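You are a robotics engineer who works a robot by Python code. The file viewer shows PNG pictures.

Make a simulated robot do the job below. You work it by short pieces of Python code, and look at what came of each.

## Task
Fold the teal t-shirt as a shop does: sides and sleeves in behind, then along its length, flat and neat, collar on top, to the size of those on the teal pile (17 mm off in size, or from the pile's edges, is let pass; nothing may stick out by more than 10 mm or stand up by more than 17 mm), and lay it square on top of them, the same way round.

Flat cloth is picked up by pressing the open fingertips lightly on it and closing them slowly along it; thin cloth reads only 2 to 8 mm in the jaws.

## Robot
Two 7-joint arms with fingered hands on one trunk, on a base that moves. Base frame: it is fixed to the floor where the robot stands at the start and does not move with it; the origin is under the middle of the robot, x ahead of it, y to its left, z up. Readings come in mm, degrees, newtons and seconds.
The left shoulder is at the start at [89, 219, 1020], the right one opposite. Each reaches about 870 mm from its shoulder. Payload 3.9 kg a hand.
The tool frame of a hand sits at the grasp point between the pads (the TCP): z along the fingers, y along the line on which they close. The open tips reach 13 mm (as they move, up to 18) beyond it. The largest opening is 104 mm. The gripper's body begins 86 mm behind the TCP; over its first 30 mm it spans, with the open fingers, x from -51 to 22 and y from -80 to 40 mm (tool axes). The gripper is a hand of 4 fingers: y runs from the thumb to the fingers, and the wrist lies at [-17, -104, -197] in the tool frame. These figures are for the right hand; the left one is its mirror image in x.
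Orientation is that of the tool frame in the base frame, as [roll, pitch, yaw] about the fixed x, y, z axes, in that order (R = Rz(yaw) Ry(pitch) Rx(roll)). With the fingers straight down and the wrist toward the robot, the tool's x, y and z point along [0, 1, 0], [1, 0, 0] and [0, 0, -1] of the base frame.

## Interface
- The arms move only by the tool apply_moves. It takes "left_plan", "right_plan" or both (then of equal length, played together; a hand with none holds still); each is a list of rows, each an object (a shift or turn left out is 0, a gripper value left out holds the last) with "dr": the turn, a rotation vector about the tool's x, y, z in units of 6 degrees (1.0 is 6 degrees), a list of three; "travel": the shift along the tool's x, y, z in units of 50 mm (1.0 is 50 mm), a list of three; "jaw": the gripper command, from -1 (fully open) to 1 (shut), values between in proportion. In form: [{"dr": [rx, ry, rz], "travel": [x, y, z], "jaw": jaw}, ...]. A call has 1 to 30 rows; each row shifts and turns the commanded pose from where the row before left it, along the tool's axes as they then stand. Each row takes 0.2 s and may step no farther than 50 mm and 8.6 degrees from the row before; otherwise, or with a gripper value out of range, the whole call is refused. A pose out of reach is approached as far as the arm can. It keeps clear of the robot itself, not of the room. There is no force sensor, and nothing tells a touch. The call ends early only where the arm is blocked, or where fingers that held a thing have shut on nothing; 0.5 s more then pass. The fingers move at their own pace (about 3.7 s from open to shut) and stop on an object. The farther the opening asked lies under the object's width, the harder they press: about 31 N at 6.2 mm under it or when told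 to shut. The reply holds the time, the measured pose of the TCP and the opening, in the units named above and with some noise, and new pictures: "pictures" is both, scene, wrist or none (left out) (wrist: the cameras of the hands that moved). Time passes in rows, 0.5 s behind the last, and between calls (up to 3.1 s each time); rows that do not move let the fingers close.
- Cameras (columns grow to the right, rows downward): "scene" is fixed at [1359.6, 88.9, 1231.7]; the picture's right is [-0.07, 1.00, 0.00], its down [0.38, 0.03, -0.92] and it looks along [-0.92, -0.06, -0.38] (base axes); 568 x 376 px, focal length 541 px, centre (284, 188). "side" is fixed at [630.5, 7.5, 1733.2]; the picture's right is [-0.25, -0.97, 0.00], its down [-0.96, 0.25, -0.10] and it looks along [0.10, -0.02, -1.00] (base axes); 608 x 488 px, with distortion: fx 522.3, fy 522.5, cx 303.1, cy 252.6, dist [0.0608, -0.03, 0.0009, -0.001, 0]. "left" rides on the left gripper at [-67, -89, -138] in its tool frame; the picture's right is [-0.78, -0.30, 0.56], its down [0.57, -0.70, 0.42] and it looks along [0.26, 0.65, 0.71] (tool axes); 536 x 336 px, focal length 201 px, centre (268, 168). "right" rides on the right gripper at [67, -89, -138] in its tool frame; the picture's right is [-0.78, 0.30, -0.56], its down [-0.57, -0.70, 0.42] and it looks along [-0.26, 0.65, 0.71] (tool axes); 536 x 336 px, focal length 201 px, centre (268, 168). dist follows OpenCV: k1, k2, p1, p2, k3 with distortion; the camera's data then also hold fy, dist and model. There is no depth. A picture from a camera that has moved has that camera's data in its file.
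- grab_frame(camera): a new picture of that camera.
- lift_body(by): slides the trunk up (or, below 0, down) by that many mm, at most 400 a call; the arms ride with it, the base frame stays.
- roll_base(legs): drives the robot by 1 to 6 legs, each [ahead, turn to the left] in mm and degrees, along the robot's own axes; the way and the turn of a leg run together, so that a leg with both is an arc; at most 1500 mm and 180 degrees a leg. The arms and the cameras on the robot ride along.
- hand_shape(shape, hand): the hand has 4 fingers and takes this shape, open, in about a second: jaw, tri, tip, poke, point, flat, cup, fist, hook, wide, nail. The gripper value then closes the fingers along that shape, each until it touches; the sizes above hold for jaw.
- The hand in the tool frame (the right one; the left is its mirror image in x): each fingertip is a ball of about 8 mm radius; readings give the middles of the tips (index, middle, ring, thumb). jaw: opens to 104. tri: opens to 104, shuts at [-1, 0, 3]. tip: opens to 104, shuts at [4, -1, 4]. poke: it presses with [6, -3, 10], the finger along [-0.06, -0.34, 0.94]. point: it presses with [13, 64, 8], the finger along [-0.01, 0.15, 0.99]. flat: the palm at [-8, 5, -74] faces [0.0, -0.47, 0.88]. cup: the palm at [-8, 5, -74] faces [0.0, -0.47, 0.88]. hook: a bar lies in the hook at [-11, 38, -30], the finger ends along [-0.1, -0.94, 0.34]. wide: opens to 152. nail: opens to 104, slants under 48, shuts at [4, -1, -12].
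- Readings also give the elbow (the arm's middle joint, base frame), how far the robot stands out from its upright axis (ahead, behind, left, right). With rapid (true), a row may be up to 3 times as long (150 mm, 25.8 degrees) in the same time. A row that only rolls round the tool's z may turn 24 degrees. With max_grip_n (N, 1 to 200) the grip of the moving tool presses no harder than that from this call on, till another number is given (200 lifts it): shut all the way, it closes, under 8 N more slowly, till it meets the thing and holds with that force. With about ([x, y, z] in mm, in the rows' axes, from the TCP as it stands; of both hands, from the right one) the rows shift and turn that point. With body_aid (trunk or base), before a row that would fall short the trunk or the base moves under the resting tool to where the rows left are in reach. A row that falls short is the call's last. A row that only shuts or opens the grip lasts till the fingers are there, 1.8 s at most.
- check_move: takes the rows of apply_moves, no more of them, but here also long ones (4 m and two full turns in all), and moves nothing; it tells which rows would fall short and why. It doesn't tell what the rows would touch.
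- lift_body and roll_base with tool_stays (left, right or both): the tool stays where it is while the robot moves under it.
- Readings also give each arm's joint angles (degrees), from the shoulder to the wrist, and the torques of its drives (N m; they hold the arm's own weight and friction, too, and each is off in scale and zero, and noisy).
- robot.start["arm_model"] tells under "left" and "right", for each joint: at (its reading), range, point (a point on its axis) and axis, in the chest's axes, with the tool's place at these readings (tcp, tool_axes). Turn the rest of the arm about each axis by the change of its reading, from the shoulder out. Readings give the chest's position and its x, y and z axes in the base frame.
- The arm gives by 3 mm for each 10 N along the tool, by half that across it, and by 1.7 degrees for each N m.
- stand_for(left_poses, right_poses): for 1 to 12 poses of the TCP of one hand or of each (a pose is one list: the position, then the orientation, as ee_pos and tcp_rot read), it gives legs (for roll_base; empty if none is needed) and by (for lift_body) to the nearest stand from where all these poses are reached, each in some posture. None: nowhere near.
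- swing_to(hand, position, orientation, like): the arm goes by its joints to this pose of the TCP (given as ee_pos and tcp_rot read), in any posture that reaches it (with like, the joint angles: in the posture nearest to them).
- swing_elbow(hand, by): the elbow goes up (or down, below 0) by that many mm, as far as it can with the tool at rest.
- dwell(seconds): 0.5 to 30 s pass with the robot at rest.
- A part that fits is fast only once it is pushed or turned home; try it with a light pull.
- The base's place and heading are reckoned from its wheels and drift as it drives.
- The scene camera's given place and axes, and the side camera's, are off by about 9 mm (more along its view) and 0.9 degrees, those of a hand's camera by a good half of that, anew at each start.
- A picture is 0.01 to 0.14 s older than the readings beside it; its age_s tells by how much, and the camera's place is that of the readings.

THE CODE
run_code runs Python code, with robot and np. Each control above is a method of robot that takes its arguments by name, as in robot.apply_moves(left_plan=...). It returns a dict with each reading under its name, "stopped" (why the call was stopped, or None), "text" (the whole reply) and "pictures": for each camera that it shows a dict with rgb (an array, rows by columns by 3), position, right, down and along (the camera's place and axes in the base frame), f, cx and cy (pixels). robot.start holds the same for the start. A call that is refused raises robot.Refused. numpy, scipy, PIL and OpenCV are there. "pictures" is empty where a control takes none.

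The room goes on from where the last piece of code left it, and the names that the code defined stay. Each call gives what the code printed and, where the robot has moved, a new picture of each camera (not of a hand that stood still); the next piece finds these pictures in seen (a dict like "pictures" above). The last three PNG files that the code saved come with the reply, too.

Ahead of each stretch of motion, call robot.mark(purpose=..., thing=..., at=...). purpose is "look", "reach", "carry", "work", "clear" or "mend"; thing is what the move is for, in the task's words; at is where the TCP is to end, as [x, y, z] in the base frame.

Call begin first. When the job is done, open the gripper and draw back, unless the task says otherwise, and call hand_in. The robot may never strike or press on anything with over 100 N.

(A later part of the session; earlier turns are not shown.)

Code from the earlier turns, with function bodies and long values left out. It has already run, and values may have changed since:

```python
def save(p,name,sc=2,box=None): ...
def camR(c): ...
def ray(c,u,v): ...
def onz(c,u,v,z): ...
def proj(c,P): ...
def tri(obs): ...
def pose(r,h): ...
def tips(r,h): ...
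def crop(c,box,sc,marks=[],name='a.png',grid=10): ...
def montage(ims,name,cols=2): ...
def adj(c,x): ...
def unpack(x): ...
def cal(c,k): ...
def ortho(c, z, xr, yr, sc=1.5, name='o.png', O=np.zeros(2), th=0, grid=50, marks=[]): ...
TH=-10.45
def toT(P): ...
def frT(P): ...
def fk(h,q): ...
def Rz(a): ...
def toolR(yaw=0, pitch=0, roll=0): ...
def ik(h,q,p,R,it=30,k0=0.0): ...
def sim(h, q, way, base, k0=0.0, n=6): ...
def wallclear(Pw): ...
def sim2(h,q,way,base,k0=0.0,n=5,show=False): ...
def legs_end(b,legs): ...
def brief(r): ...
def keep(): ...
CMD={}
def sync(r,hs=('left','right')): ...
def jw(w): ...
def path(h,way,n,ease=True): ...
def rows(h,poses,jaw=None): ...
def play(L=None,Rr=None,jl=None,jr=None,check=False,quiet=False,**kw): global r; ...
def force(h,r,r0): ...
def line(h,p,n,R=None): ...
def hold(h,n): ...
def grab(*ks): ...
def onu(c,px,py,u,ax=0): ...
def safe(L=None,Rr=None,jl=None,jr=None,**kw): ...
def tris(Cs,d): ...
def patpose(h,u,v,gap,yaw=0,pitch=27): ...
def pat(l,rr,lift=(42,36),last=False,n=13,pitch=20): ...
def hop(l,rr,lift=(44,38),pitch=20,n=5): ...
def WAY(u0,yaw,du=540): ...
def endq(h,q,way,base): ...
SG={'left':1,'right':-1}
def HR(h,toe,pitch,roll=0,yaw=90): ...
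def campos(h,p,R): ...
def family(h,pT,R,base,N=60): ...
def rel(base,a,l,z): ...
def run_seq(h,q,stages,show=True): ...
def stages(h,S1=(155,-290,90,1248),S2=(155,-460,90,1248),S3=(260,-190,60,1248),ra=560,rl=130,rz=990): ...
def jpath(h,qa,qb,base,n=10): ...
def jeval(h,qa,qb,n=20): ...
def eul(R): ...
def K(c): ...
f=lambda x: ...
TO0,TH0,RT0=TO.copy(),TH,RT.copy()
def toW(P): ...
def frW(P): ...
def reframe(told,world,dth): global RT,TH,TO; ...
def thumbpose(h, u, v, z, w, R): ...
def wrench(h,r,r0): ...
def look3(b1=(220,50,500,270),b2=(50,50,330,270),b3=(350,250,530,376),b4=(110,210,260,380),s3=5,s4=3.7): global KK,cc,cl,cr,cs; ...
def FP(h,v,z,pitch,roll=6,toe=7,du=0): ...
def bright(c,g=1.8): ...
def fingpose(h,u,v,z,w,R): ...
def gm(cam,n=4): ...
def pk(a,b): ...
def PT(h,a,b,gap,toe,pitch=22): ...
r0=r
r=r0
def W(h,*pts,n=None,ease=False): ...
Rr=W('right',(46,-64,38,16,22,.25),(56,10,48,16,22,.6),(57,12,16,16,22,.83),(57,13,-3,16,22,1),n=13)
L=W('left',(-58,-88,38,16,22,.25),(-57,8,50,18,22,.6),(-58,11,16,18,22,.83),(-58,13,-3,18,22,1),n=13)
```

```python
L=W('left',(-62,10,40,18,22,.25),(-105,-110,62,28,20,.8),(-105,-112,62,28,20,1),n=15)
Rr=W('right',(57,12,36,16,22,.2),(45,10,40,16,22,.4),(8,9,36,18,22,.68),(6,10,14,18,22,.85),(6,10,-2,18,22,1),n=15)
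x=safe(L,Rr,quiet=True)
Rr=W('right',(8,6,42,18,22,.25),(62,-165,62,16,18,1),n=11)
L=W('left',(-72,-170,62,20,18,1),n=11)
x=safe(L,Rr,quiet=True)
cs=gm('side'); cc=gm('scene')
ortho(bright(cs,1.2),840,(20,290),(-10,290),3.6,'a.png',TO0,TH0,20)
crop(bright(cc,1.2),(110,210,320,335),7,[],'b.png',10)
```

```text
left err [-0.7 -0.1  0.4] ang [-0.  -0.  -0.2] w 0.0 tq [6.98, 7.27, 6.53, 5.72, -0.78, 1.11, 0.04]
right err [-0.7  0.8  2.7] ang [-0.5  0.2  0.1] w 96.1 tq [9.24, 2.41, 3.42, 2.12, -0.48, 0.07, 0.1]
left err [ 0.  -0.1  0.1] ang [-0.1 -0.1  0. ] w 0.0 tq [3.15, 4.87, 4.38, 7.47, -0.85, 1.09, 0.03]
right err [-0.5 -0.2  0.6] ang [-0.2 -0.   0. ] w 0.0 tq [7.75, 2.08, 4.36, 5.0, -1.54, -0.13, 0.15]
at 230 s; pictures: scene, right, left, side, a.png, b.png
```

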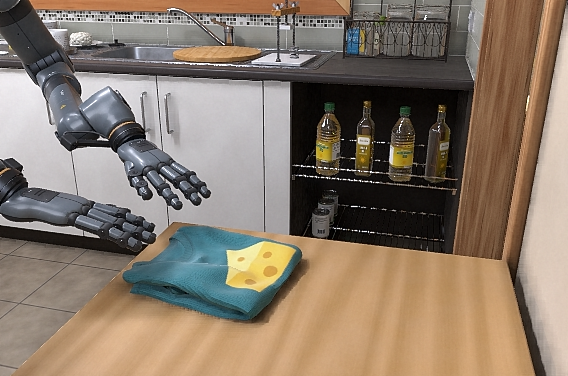

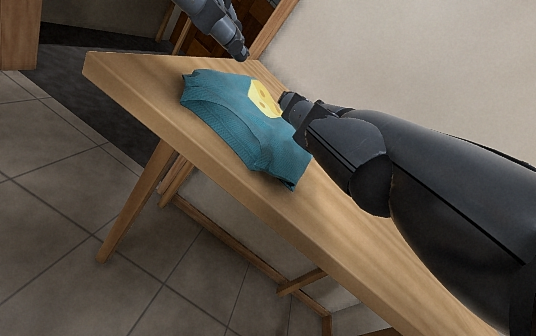

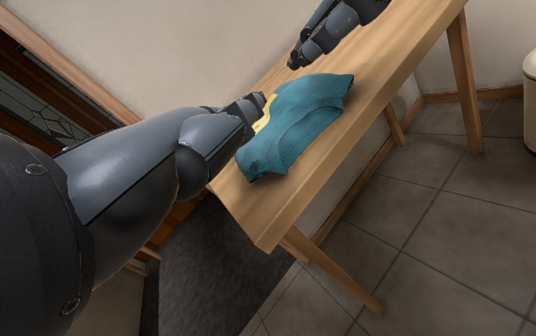

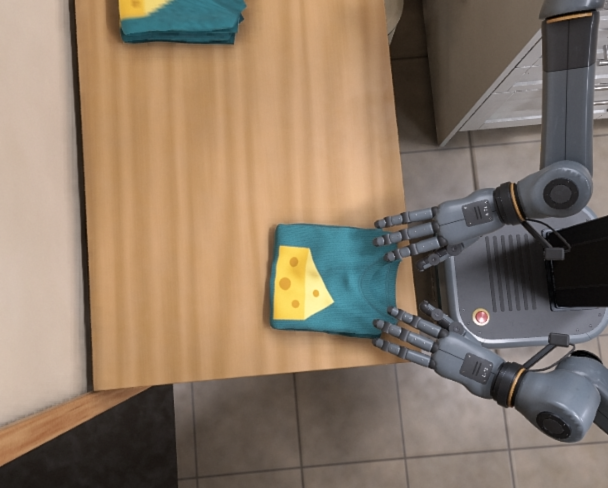

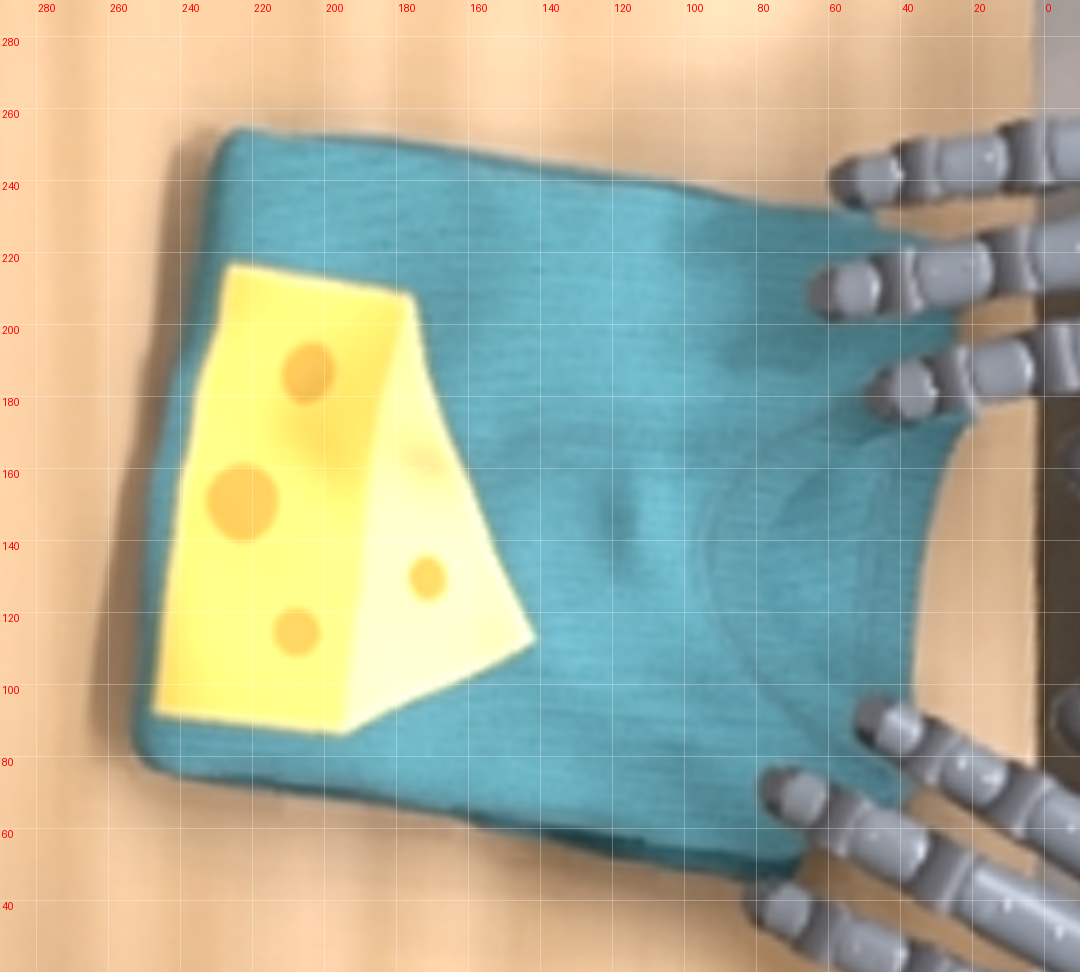

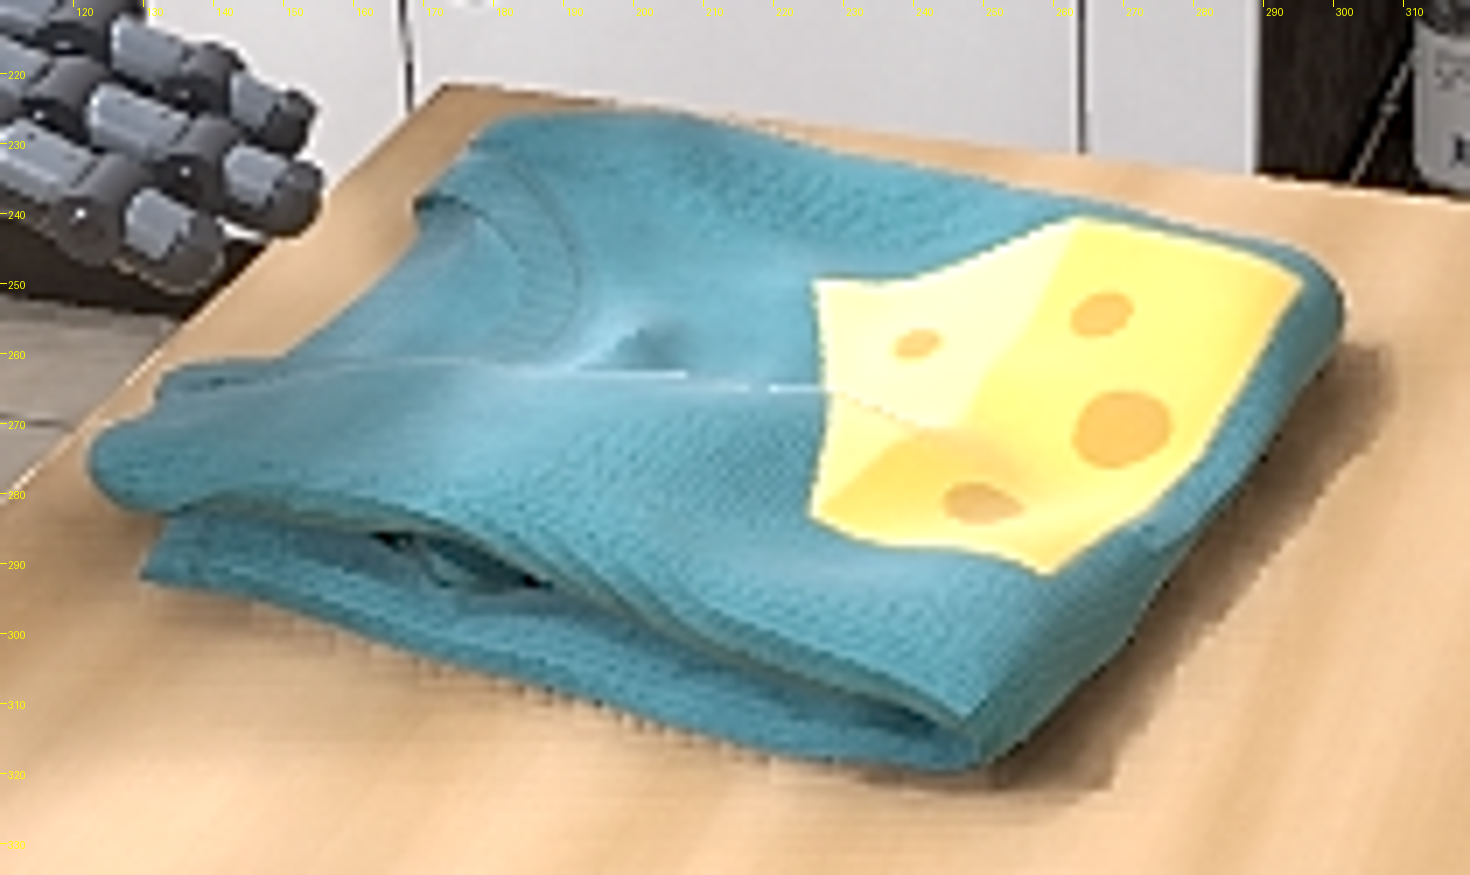

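```python
def spx(u,v,z=840): return proj(cs,frW([u,v,z])[None])[0]
for n,(p,q) in {'big':((269.8,270.7),(151,223)),'far':((249.7,281.3),(186.5,204.5)),'near':((267,254.2),(114.5,207.7)),'small':((240.5,258.5),(129.5,171.5)),'tip':((225.5,249.5),(113,141.5)),'cornerfar':((225,283.3),(208,175.5)),'botfar':((259,291.5),(216.5,226.5)),'botnear':((295.5,250),(92,247.5)),'cornernear':((263,240.5),(86,194))}.items():
    P,e=tri([(cc,*p),(cs,*spx(*q))]); print(n,toW(P),np.abs(e).max())
def onplane(c,px,py,ax,val):
    d=ray(c,px,py)@RT0; o=toW(c['position']); return o+d*(val-o[ax])/d[ax]
for px in ((175,261),(205,263),(228,265.5)):
    print(px,[onplane(cc,*px,0,u) for u in (165,180,195)])
for px in ((185,226),(205,225),(240,233),(290,243)):
    print(px,[onplane(cc,*px,0,u) for u in (55,70,85)])
for px,u in (((165,281),233),((190,290),238),((220,304),245),((247,312),252),((165,300),235),((220,318),250),((247,319),253)): print(px,onplane(cc,*px,0,u))
```

```text
big [151.  223.  840.1] 0.0
far [186.5 204.5 840.6] 0.0
near [114.4 207.9 845.1] 0.2
small [129.5 171.6 840.7] 0.1
tip [112.9 141.9 843. ] 0.2
cornerfar [207.3 176.  845.3] 0.3
botfar [215.7 226.5 846. ] 0.2
botnear [ 92.2 246.8 846.2] 0.2
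cornernear [ 86.3 193.9 852.1] 0.1
(175, 261) [array([165. ,  83.4, 842.8]), array([180. ,  91.1, 852. ]), array([195. ,  98.8, 861.3])]
(205, 263) [array([165. , 130.3, 846.4]), array([180. , 136.9, 855.6]), array([195. , 143.5, 864.8])]
(228, 265.5) [array([165. , 165.3, 847.6]), array([180. , 171.1, 856.8]), array([195. , 176.9, 865.9])]
(185, 226) [array([ 55. ,  49.8, 843.9]), array([ 70. ,  57. , 851.8]), array([ 85. ,  64.3, 859.7])]
(205, 225) [array([ 55. ,  85.5, 850.3]), array([ 70.,  92., 858.]), array([ 85. ,  98.6, 865.8])]
(240, 233) [array([ 55. , 145.6, 843.6]), array([ 70. , 150.9, 851.5]), array([ 85. , 156.2, 859.4])]
(290, 243) [array([ 55. , 228.8, 836.9]), array([ 70. , 232.4, 844.9]), array([ 85. , 236. , 852.9])]
(165, 281) [233.  101.5 852.1]
(190, 290) [238.  139.3 847.5]
(220, 304) [245.  183.3 838.1]
(247, 312) [252.  222.  837.5]
(165, 300) [235.  100.2 823.5]
(220, 318) [250.  184.5 820.3]
(247, 319) [253.  222.1 827.8]
at 230 s; pictures: none, as the robot has not moved
```

```python
PK={'F':np.array([166,244.]),'th':-8.5}
robot.mark(purpose='work',thing='pat the teal t-shirt flat',at=frT(PT('right',6,-88,0,60)[0]).tolist())
L=W('left',(-62,-58,55,58,22,.65),(-60,-56,18,60,22,.83),(-60,-56,-6,60,22,1),n=16)
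Rr=W('right',(8,-90,55,58,22,.65),(6,-88,20,60,22,.83),(6,-88,-5,60,22,1),n=16)
for h,s_ in (('left',L),('right',Rr)): print(h,s_[-1][0]+np.array(r[h+'_fingertips'])@s_[-1][1].T,campos(h,*s_[-1]))
r1=r
x=safe(L+[L[-1]]*2,Rr+[Rr[-1]]*2)
for h in SG: print(toT(tips(r,h)))
```

```text
left [[ 96.6 167.3 822.7]
 [ 98.  197.4 827. ]
 [ 79.4 219.1 827.2]
 [ 64.9 128.2 833.2]] [-82.5  42.3 863.2]
right [[151.4 127.  828.4]
 [158.6 156.2 826.8]
 [184.1 171.  828.8]
 [171.   79.4 834.9]] [286.7 -45.2 864.4]
t 234.6 stopped None
left T [ 18.3 154.2 774.2] rot [156.3, -0.1, 100.2] w 96.1 elbow [-214.9 -127.8 1163.9] q [62.2, 47.3, -117.4, 65.6, 42.0, 38.7, 33.0]
right T [222.6  91.3 776.2] rot [156.6, 0.2, -140.2] w 0.0 elbow [ 550.1 -263.7 1046. ] q [23.3, 42.9, -59.6, 78.5, -46.0, 11.4, 88.1]
base T [ 151.2 -453.4] 88.65 chest [554.7, -634.4, 1246.4]
left err [0.5 0.4 5.6] ang [-1.7  0.2 -0.1] w 96.1 tq [11.69, 6.66, 1.82, -1.37, -0.54, -0.62, -0.13]
right err [-0.8  0.5  6.4] ang [-1.4 -0.3  0.2] w 0.0 tq [6.08, 5.07, 1.48, 1.6, -0.56, -0.03, 0.09]
[[ 97.5 167.  840.8]
 [ 97.2 197.2 839.5]
 [ 78.1 218.9 835.3]
 [ 63.7 127.9 839.7]]
[[150.7 126.6 837.3]
 [159.6 155.7 839.3]
 [183.9 172.2 839.5]
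 [171.3  79.  842. ]]
at 235 s; pictures: scene, right, left, side
```

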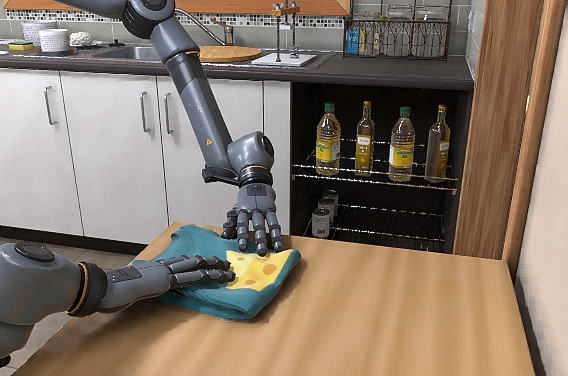

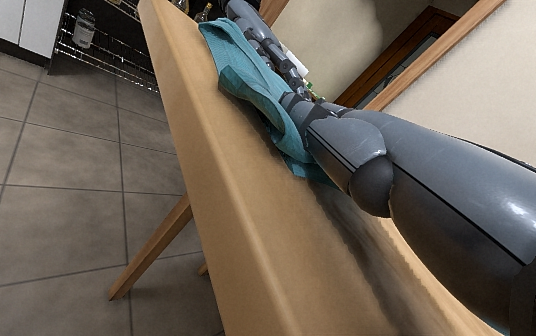

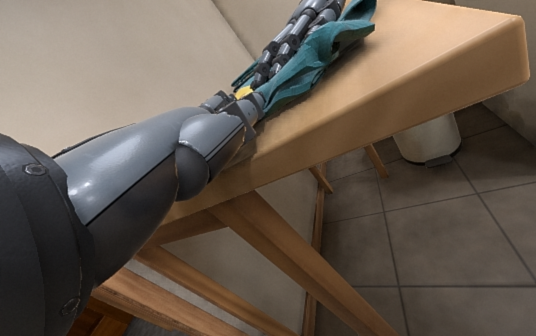

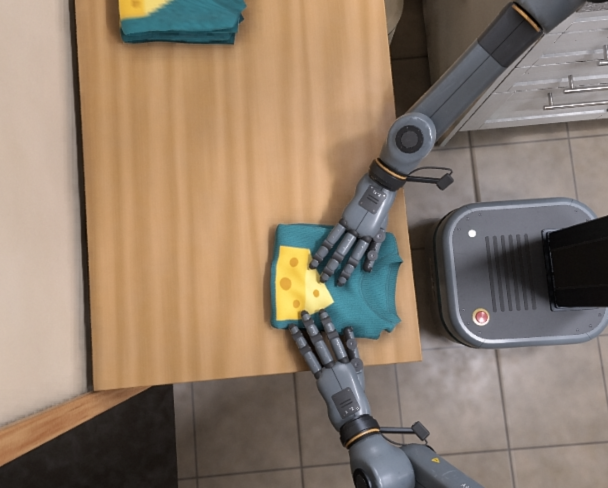

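```python
L=W('left',(-62,-62,36,58,22,.28),(-64,-122,40,54,22,.6),(-62,-126,16,54,22,.8),(-62,-126,-6,54,22,1),n=12)
Rr=W('right',(8,-90,38,58,22,.28),(26,-102,42,54,22,.6),(28,-104,18,54,22,.8),(28,-104,-5,54,22,1),n=12)
x=safe(L+[L[-1]]*2,Rr+[Rr[-1]]*2,quiet=True)
PK0=dict(PK); L=[];Rr=[]
for t in np.r_[0,np.linspace(0,1,14)[1:]]:
    s_=3*t*t-2*t**3
    PK={'F':PK0['F']*(1-s_)+np.array([157,154.])*s_,'th':PK0['th']*(1-s_)}
    L.append(PT('left',-62,-126,1,54,22)); Rr.append(PT('right',28,-104,3,54,22))
robot.mark(purpose='work',thing='slide the teal t-shirt to the table edge to grip it',at=frT(Rr[-1][0]).tolist())
x=safe(L,Rr)
look3((130,0,536,336),(0,0,406,336),(30,150,320,376),(270,180,520,400),3.3,3.4)
```

```text
left err [0.6 0.  5.5] ang [-1.5  0.1 -0.1] w 0.0 tq [7.77, 7.55, 2.17, -0.38, -0.36, -1.03, -0.13]
right err [-1.6  0.6  6.4] ang [-1.5 -0.3 -0.1] w 0.0 tq [4.83, 5.56, 1.56, 1.46, -0.29, 0.15, 0.11]
t 242.2 stopped None
left T [ 27.5 -34.1 776.8] rot [157.7, -0.2, 114.5] w 0.0 elbow [-311.3 -362.7 1087.9] q [-2.6, 61.5, -50.1, 116.6, 42.0, -6.3, -7.1]
right T [250.8  -9.9 781.5] rot [156.9, 0.5, -137.7] w 0.0 elbow [ 593.8 -347.6 1057. ] q [6.0, 52.9, -52.3, 96.5, -53.7, 11.1, 87.3]
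base T [ 151.2 -453.4] 88.65 chest [555.1, -632.8, 1246.9]
left err [-0.4  0.4  1.2] ang [-0.3  0.2  0.1] w 0.0 tq [3.45, 6.82, 4.01, 4.98, -0.58, 0.48, -0.01]
right err [-1.4  2.5  3.7] ang [-1.1 -0.6  0. ] w 0.0 tq [3.24, 6.06, 1.87, 3.27, -0.32, 0.45, 0.17]
at 243 s; pictures: scene, right, left, side, b.png
```

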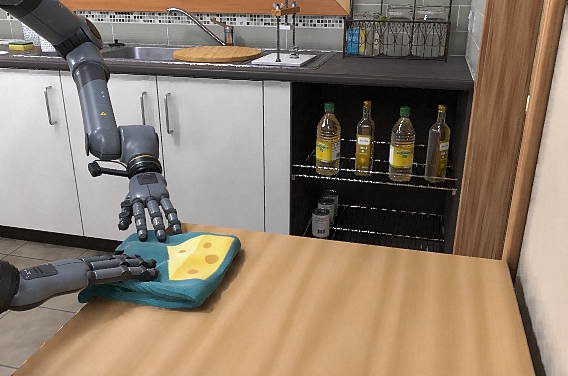

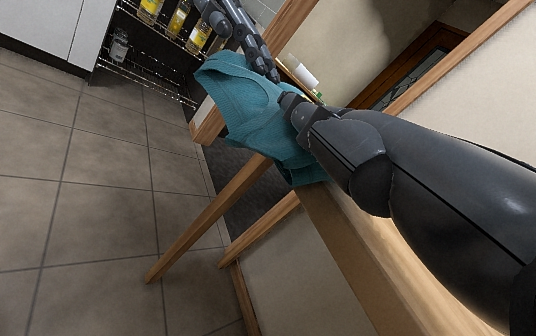

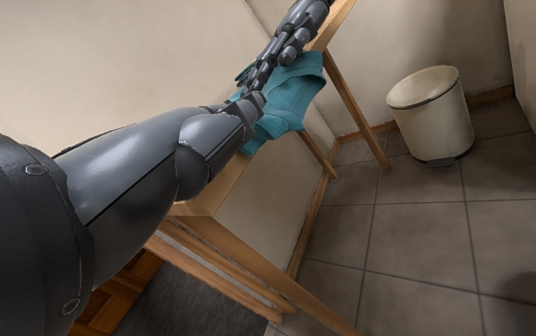

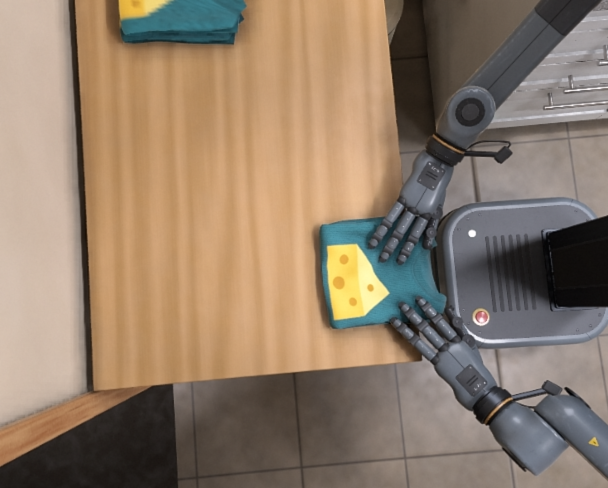

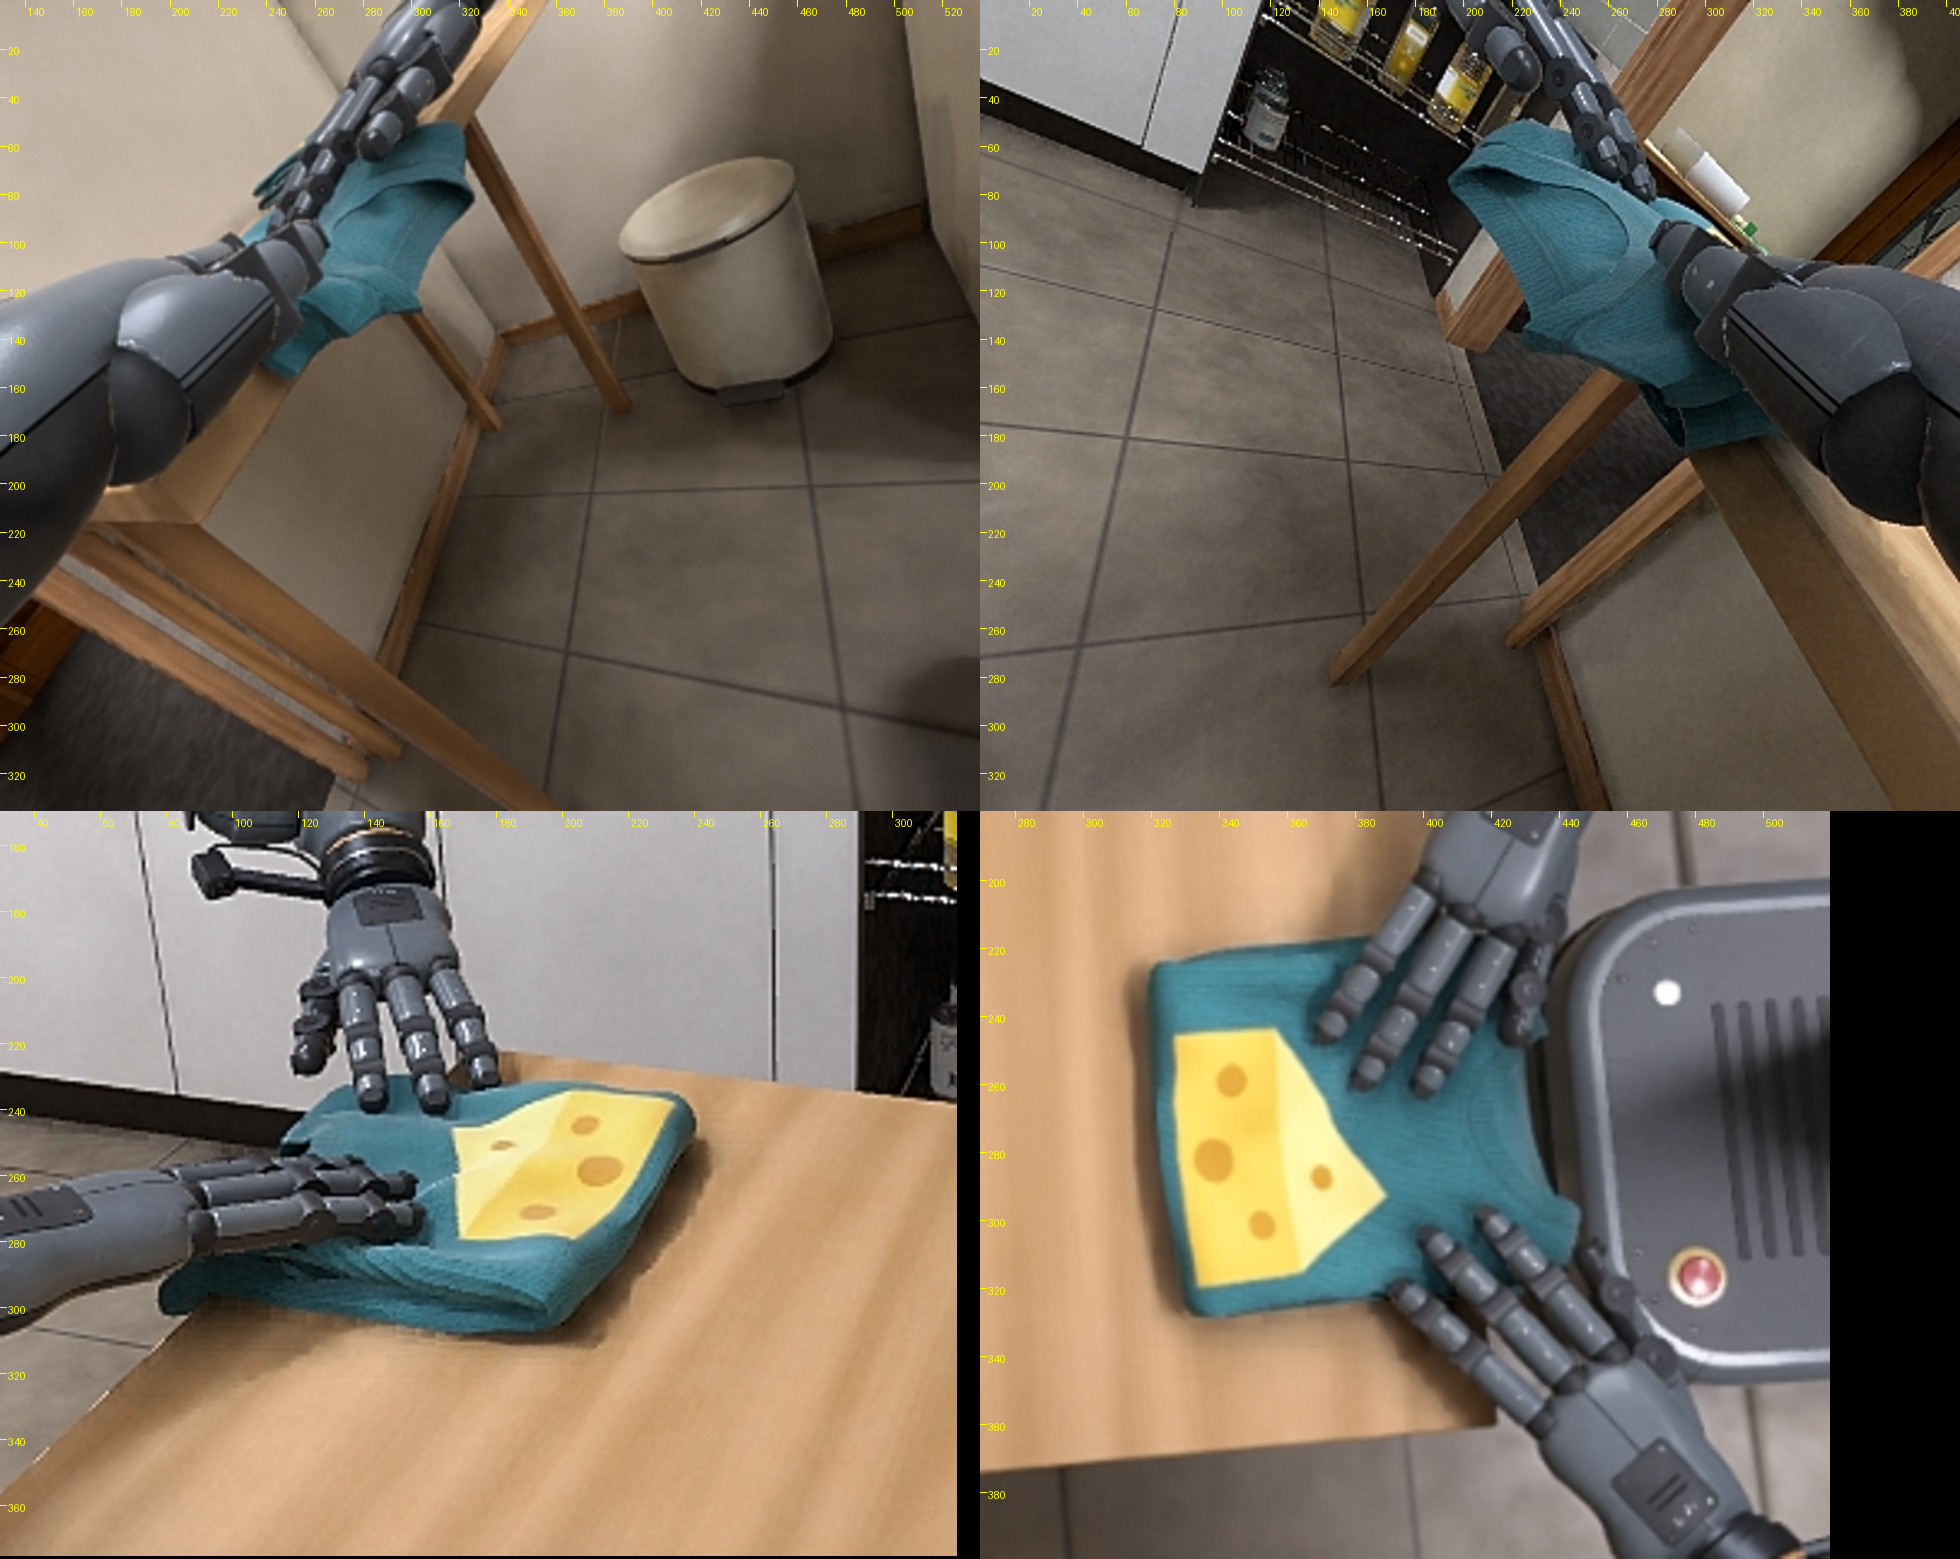

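```python
b=r['robot x, y, heading']; BS=(*toT([b[0],b[1],0])[:2],b[2]-TH,r['chest position'][2]); print(BS)
UC={'left':92.,'right':222.}
WY={}
for h in SG:
    p,R=CMD[h]; s=SG[h]
    WY[h]=[(p+[0,-3,45],R),(np.array([UC[h]-s*35,-85,850.]),HR(h,32,30,0)),(np.array([UC[h]-s*18,-115,830.]),HR(h,16,50,0))]
    sim2(h,np.array(r[h+'_joint angles']),WY[h]+[((UC[h]-s*10,-70,800),HR(h,14,70,0)),((UC[h],-10,810),HR(h,14,70,0)),((UC[h],-3,828),HR(h,14,60,0)),((UC[h],100,1000),HR(h,14,35,0))],BS,0,n=12,show=True)
```

```text
(np.float64(151.18686011953224), np.float64(-453.4047321638466), 88.65, 1246.9)
left [ 27.9 -37.5 820.6] err 0 q [ -6.  65. -45. 124.  40. -11.  -3.] elbow [-323. -374. 1103.] wrist [-120. -124.  964.]
left [ 57. -85. 850.] err 0 q [-40.  28. -32. 132.   3. -16.  -1.] elbow [-181. -554. 1038.] wrist [ -57. -236.  968.]
left [  74. -115.  830.] err 0 q [-54.   8. -35. 116.  -0.  22. -16.] elbow [ -67. -609. 1058.] wrist [  -2. -320.  876.]
left (82.0, -70, 800) err 0 q [-36.   3. -32.  88.   2.  52. -14.] elbow [ -61. -532.  997.] wrist [  12. -280.  769.]
left (92.0, -10, 810) err 0 q [-28.   0. -29.  86.   3.  46. -14.] elbow [ -52. -494.  979.] wrist [  22. -220.  779.]
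left (92.0, -3, 828) err 0 q [-34.  -1. -29. 100.   2.  27. -15.] elbow [ -42. -519.  991.] wrist [  22. -215.  836.]
left (92.0, 100, 1000) err 0 q [-13. -18. -25. 124. -16. -46.  -7.] elbow [  31. -411.  976.] wrist [  28.  -88. 1101.]
right [252.2 -15.4 822.8] err 0 q [ 12.  63. -58. 105. -53.   7.  96.] elbow [ 621. -327. 1101.] wrist [ 400. -102.  966.]
right [257. -85. 850.] err 0 q [-22.  55. -41. 121. -69. -12.  97.] elbow [ 596. -471. 1075.] wrist [ 371. -236.  968.]
right [ 240. -115.  830.] err 0 q [ -22.   47.  -52.  107. -114.  -45.  137.] elbow [ 566. -481. 1046.] wrist [ 316. -320.  876.]
right (232.0, -70, 800) err 0 q [  -4.   36.  -63.   79. -123.  -71.  151.] elbow [ 526. -400.  999.] wrist [ 302. -280.  769.]
right (222.0, -10, 810) err 0 q [   1.   34.  -60.   77. -121.  -65.  152.] elbow [ 515. -370.  992.] wrist [ 292. -220.  779.]
right (222.0, -3, 828) err 0 q [  -5.   36.  -52.   90. -117.  -48.  144.] elbow [ 527. -403.  999.] wrist [ 292. -215.  836.]
right (222.0, 100, 1000) err 19 q [ -13.  -21.   -4.  123. -162.   46.  142.] elbow [ 270. -412.  977.] wrist [ 289.  -90. 1102.]
at 243 s; pictures: none, as the robot has not moved
```

```python
for h in SG:
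    p,R=CMD[h]; s=SG[h]
    WY[h]=[(p+[0,0,48],R),(np.array([UC[h]-s*25,-70,870.]),HR(h,18,16,0)),(np.array([UC[h]-s*18,-105,825.]),HR(h,15,52,0))]
    sim2(h,np.array(r[h+'_joint angles']),WY[h]+[((UC[h]-s*10,-70,800),HR(h,14,70,0)),((UC[h],-10,810),HR(h,14,70,0)),((UC[h],-3,828),HR(h,14,60,0)),((UC[h],40,870),HR(h,14,55,0)),((UC[h],100,1000),HR(h,14,35,0)),((UC[h],100,1100),HR(h,14,30,0))],BS,0,n=15,show=True)
```

```text
left [ 27.9 -34.5 823.6] err 0 q [ -5.  65. -45. 125.  41. -12.  -3.] elbow [-323. -372. 1105.] wrist [-120. -121.  967.]
left [ 67. -70. 870.] err 0 q [-34.  17. -39. 134. -22. -46.  20.] elbow [-130. -530. 1003.] wrist [   3. -212. 1030.]
left [  74. -105.  825.] err 0 q [-57.  -9. -25. 106. -35.  33.  11.] elbow [  12. -595. 1060.] wrist [   1. -312.  864.]
left (82.0, -70, 800) err 0 q [-40. -13. -17.  83. -25.  57.   2.] elbow [  12. -529. 1008.] wrist [  12. -280.  769.]
left (92.0, -10, 810) err 0 q [-31. -14. -16.  81. -23.  51.   1.] elbow [  13. -493.  991.] wrist [  22. -220.  779.]
left (92.0, -3, 828) err 0 q [-37. -14. -20.  94. -29.  33.   6.] elbow [  18. -516. 1004.] wrist [  22. -215.  836.]
left (92.0, 40, 870) err 0 q [-33. -13. -22. 102. -33.  17.  13.] elbow [  13. -501.  994.] wrist [  22. -170.  897.]
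left (92.0, 100, 1000) err 0 q [ -6.   4. -30. 124. -20. -47.  19.] elbow [ -74. -386.  956.] wrist [  28.  -88. 1101.]
left (92.0, 100, 1100) err 0 q [ 10.   1. -27. 131. -13. -74.  16.] elbow [ -59. -300.  967.] wrist [  30.  -79. 1218.]
right [252.2 -12.4 825.8] err 0 q [ 13.  63. -59. 105. -53.   7.  97.] elbow [ 621. -324. 1104.] wrist [400. -99. 969.]
right [247. -70. 870.] err 0 q [ 27.  68. -88. 134. -30. -58.  96.] elbow [ 629. -291. 1137.] wrist [ 311. -212. 1030.]
right [ 240. -105.  825.] err 0 q [ 10.  54. -88. 104. -91. -71. 132.] elbow [ 593. -346. 1058.] wrist [ 313. -312.  864.]
right (232.0, -70, 800) err 0 q [  12.   40.  -87.   78. -103.  -84.  146.] elbow [ 537. -327. 1013.] wrist [ 302. -280.  769.]
right (222.0, -10, 810) err 0 q [ 18.  38. -85.  76. -99. -80. 147.] elbow [ 527. -296. 1015.] wrist [ 292. -220.  779.]
right (222.0, -3, 828) err 0 q [ 19.  45. -84.  90. -90. -70. 138.] elbow [ 556. -297. 1037.] wrist [ 292. -215.  836.]
right (222.0, 40, 870) err 0 q [ 23.  50. -81.  99. -78. -62. 131.] elbow [ 572. -278. 1061.] wrist [ 292. -170.  897.]
right (222.0, 100, 1000) err 0 q [ 43.  62. -77. 124. -23. -56.  98.] elbow [ 601. -220. 1155.] wrist [ 286.  -88. 1101.]
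right (222.0, 100, 1100) err 0 q [ 57.  69. -72. 136.   5. -62.  88.] elbow [ 609. -204. 1222.] wrist [ 284.  -79. 1218.]
at 243 s; pictures: none, as the robot has not moved
```

```python
robot.mark(purpose='reach',thing='collar end of the folded teal t-shirt',at=frT([157,-3,828]).tolist())
seq={h:path(h,[(*WY[h][0],.28),(*WY[h][1],1)],12) for h in SG}
x=safe(seq['left'],seq['right'])
if x is not None and not x['stopped']:
    for h in SG: r=robot.hand_shape(shape='jaw',hand=h)
    look3((130,0,536,336),(0,0,406,336),(30,150,320,376),(270,180,520,400),3.3,3.4)
    cs=gm('side'); cc=gm('scene')
    ortho(bright(cs,1.2),835,(20,290),(-90,210),3.6,'a.png',TO0,TH0,20)
    crop(bright(cc,1.2),(55,210,265,335),7,[],'c.png',10)
```

```text
t 246.4 stopped None
left T [ 66.1 -70.2 870. ] rot [163.9, -0.2, 150.5] w 0.0 elbow [-115.9 -536.6 1005. ] q [-35.6, 14.9, -37.8, 134.4, -20.8, -45.2, 16.1]
right T [246.6 -69.6 870.2] rot [163.8, 0.0, -173.6] w 0.0 elbow [ 629.  -275.4 1147.1] q [32.8, 68.6, -93.9, 134.3, -29.9, -59.4, 99.3]
base T [ 151.2 -453.4] 88.65 chest [554.9, -631.9, 1246.5]
left err [-0.9 -0.2  0. ] ang [-0.1  0.2  0.1] w 0.0 tq [-1.01, -0.63, -1.38, 8.45, -0.95, 1.27, 0.07]
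right err [-0.4  0.4  0.2] ang [-0.2 -0.   0.1] w 0.0 tq [5.44, 4.02, 3.55, 5.3, -1.39, -0.03, 0.12]
at 256 s; pictures: scene, right, left, side, b.png, a.png, c.png
```

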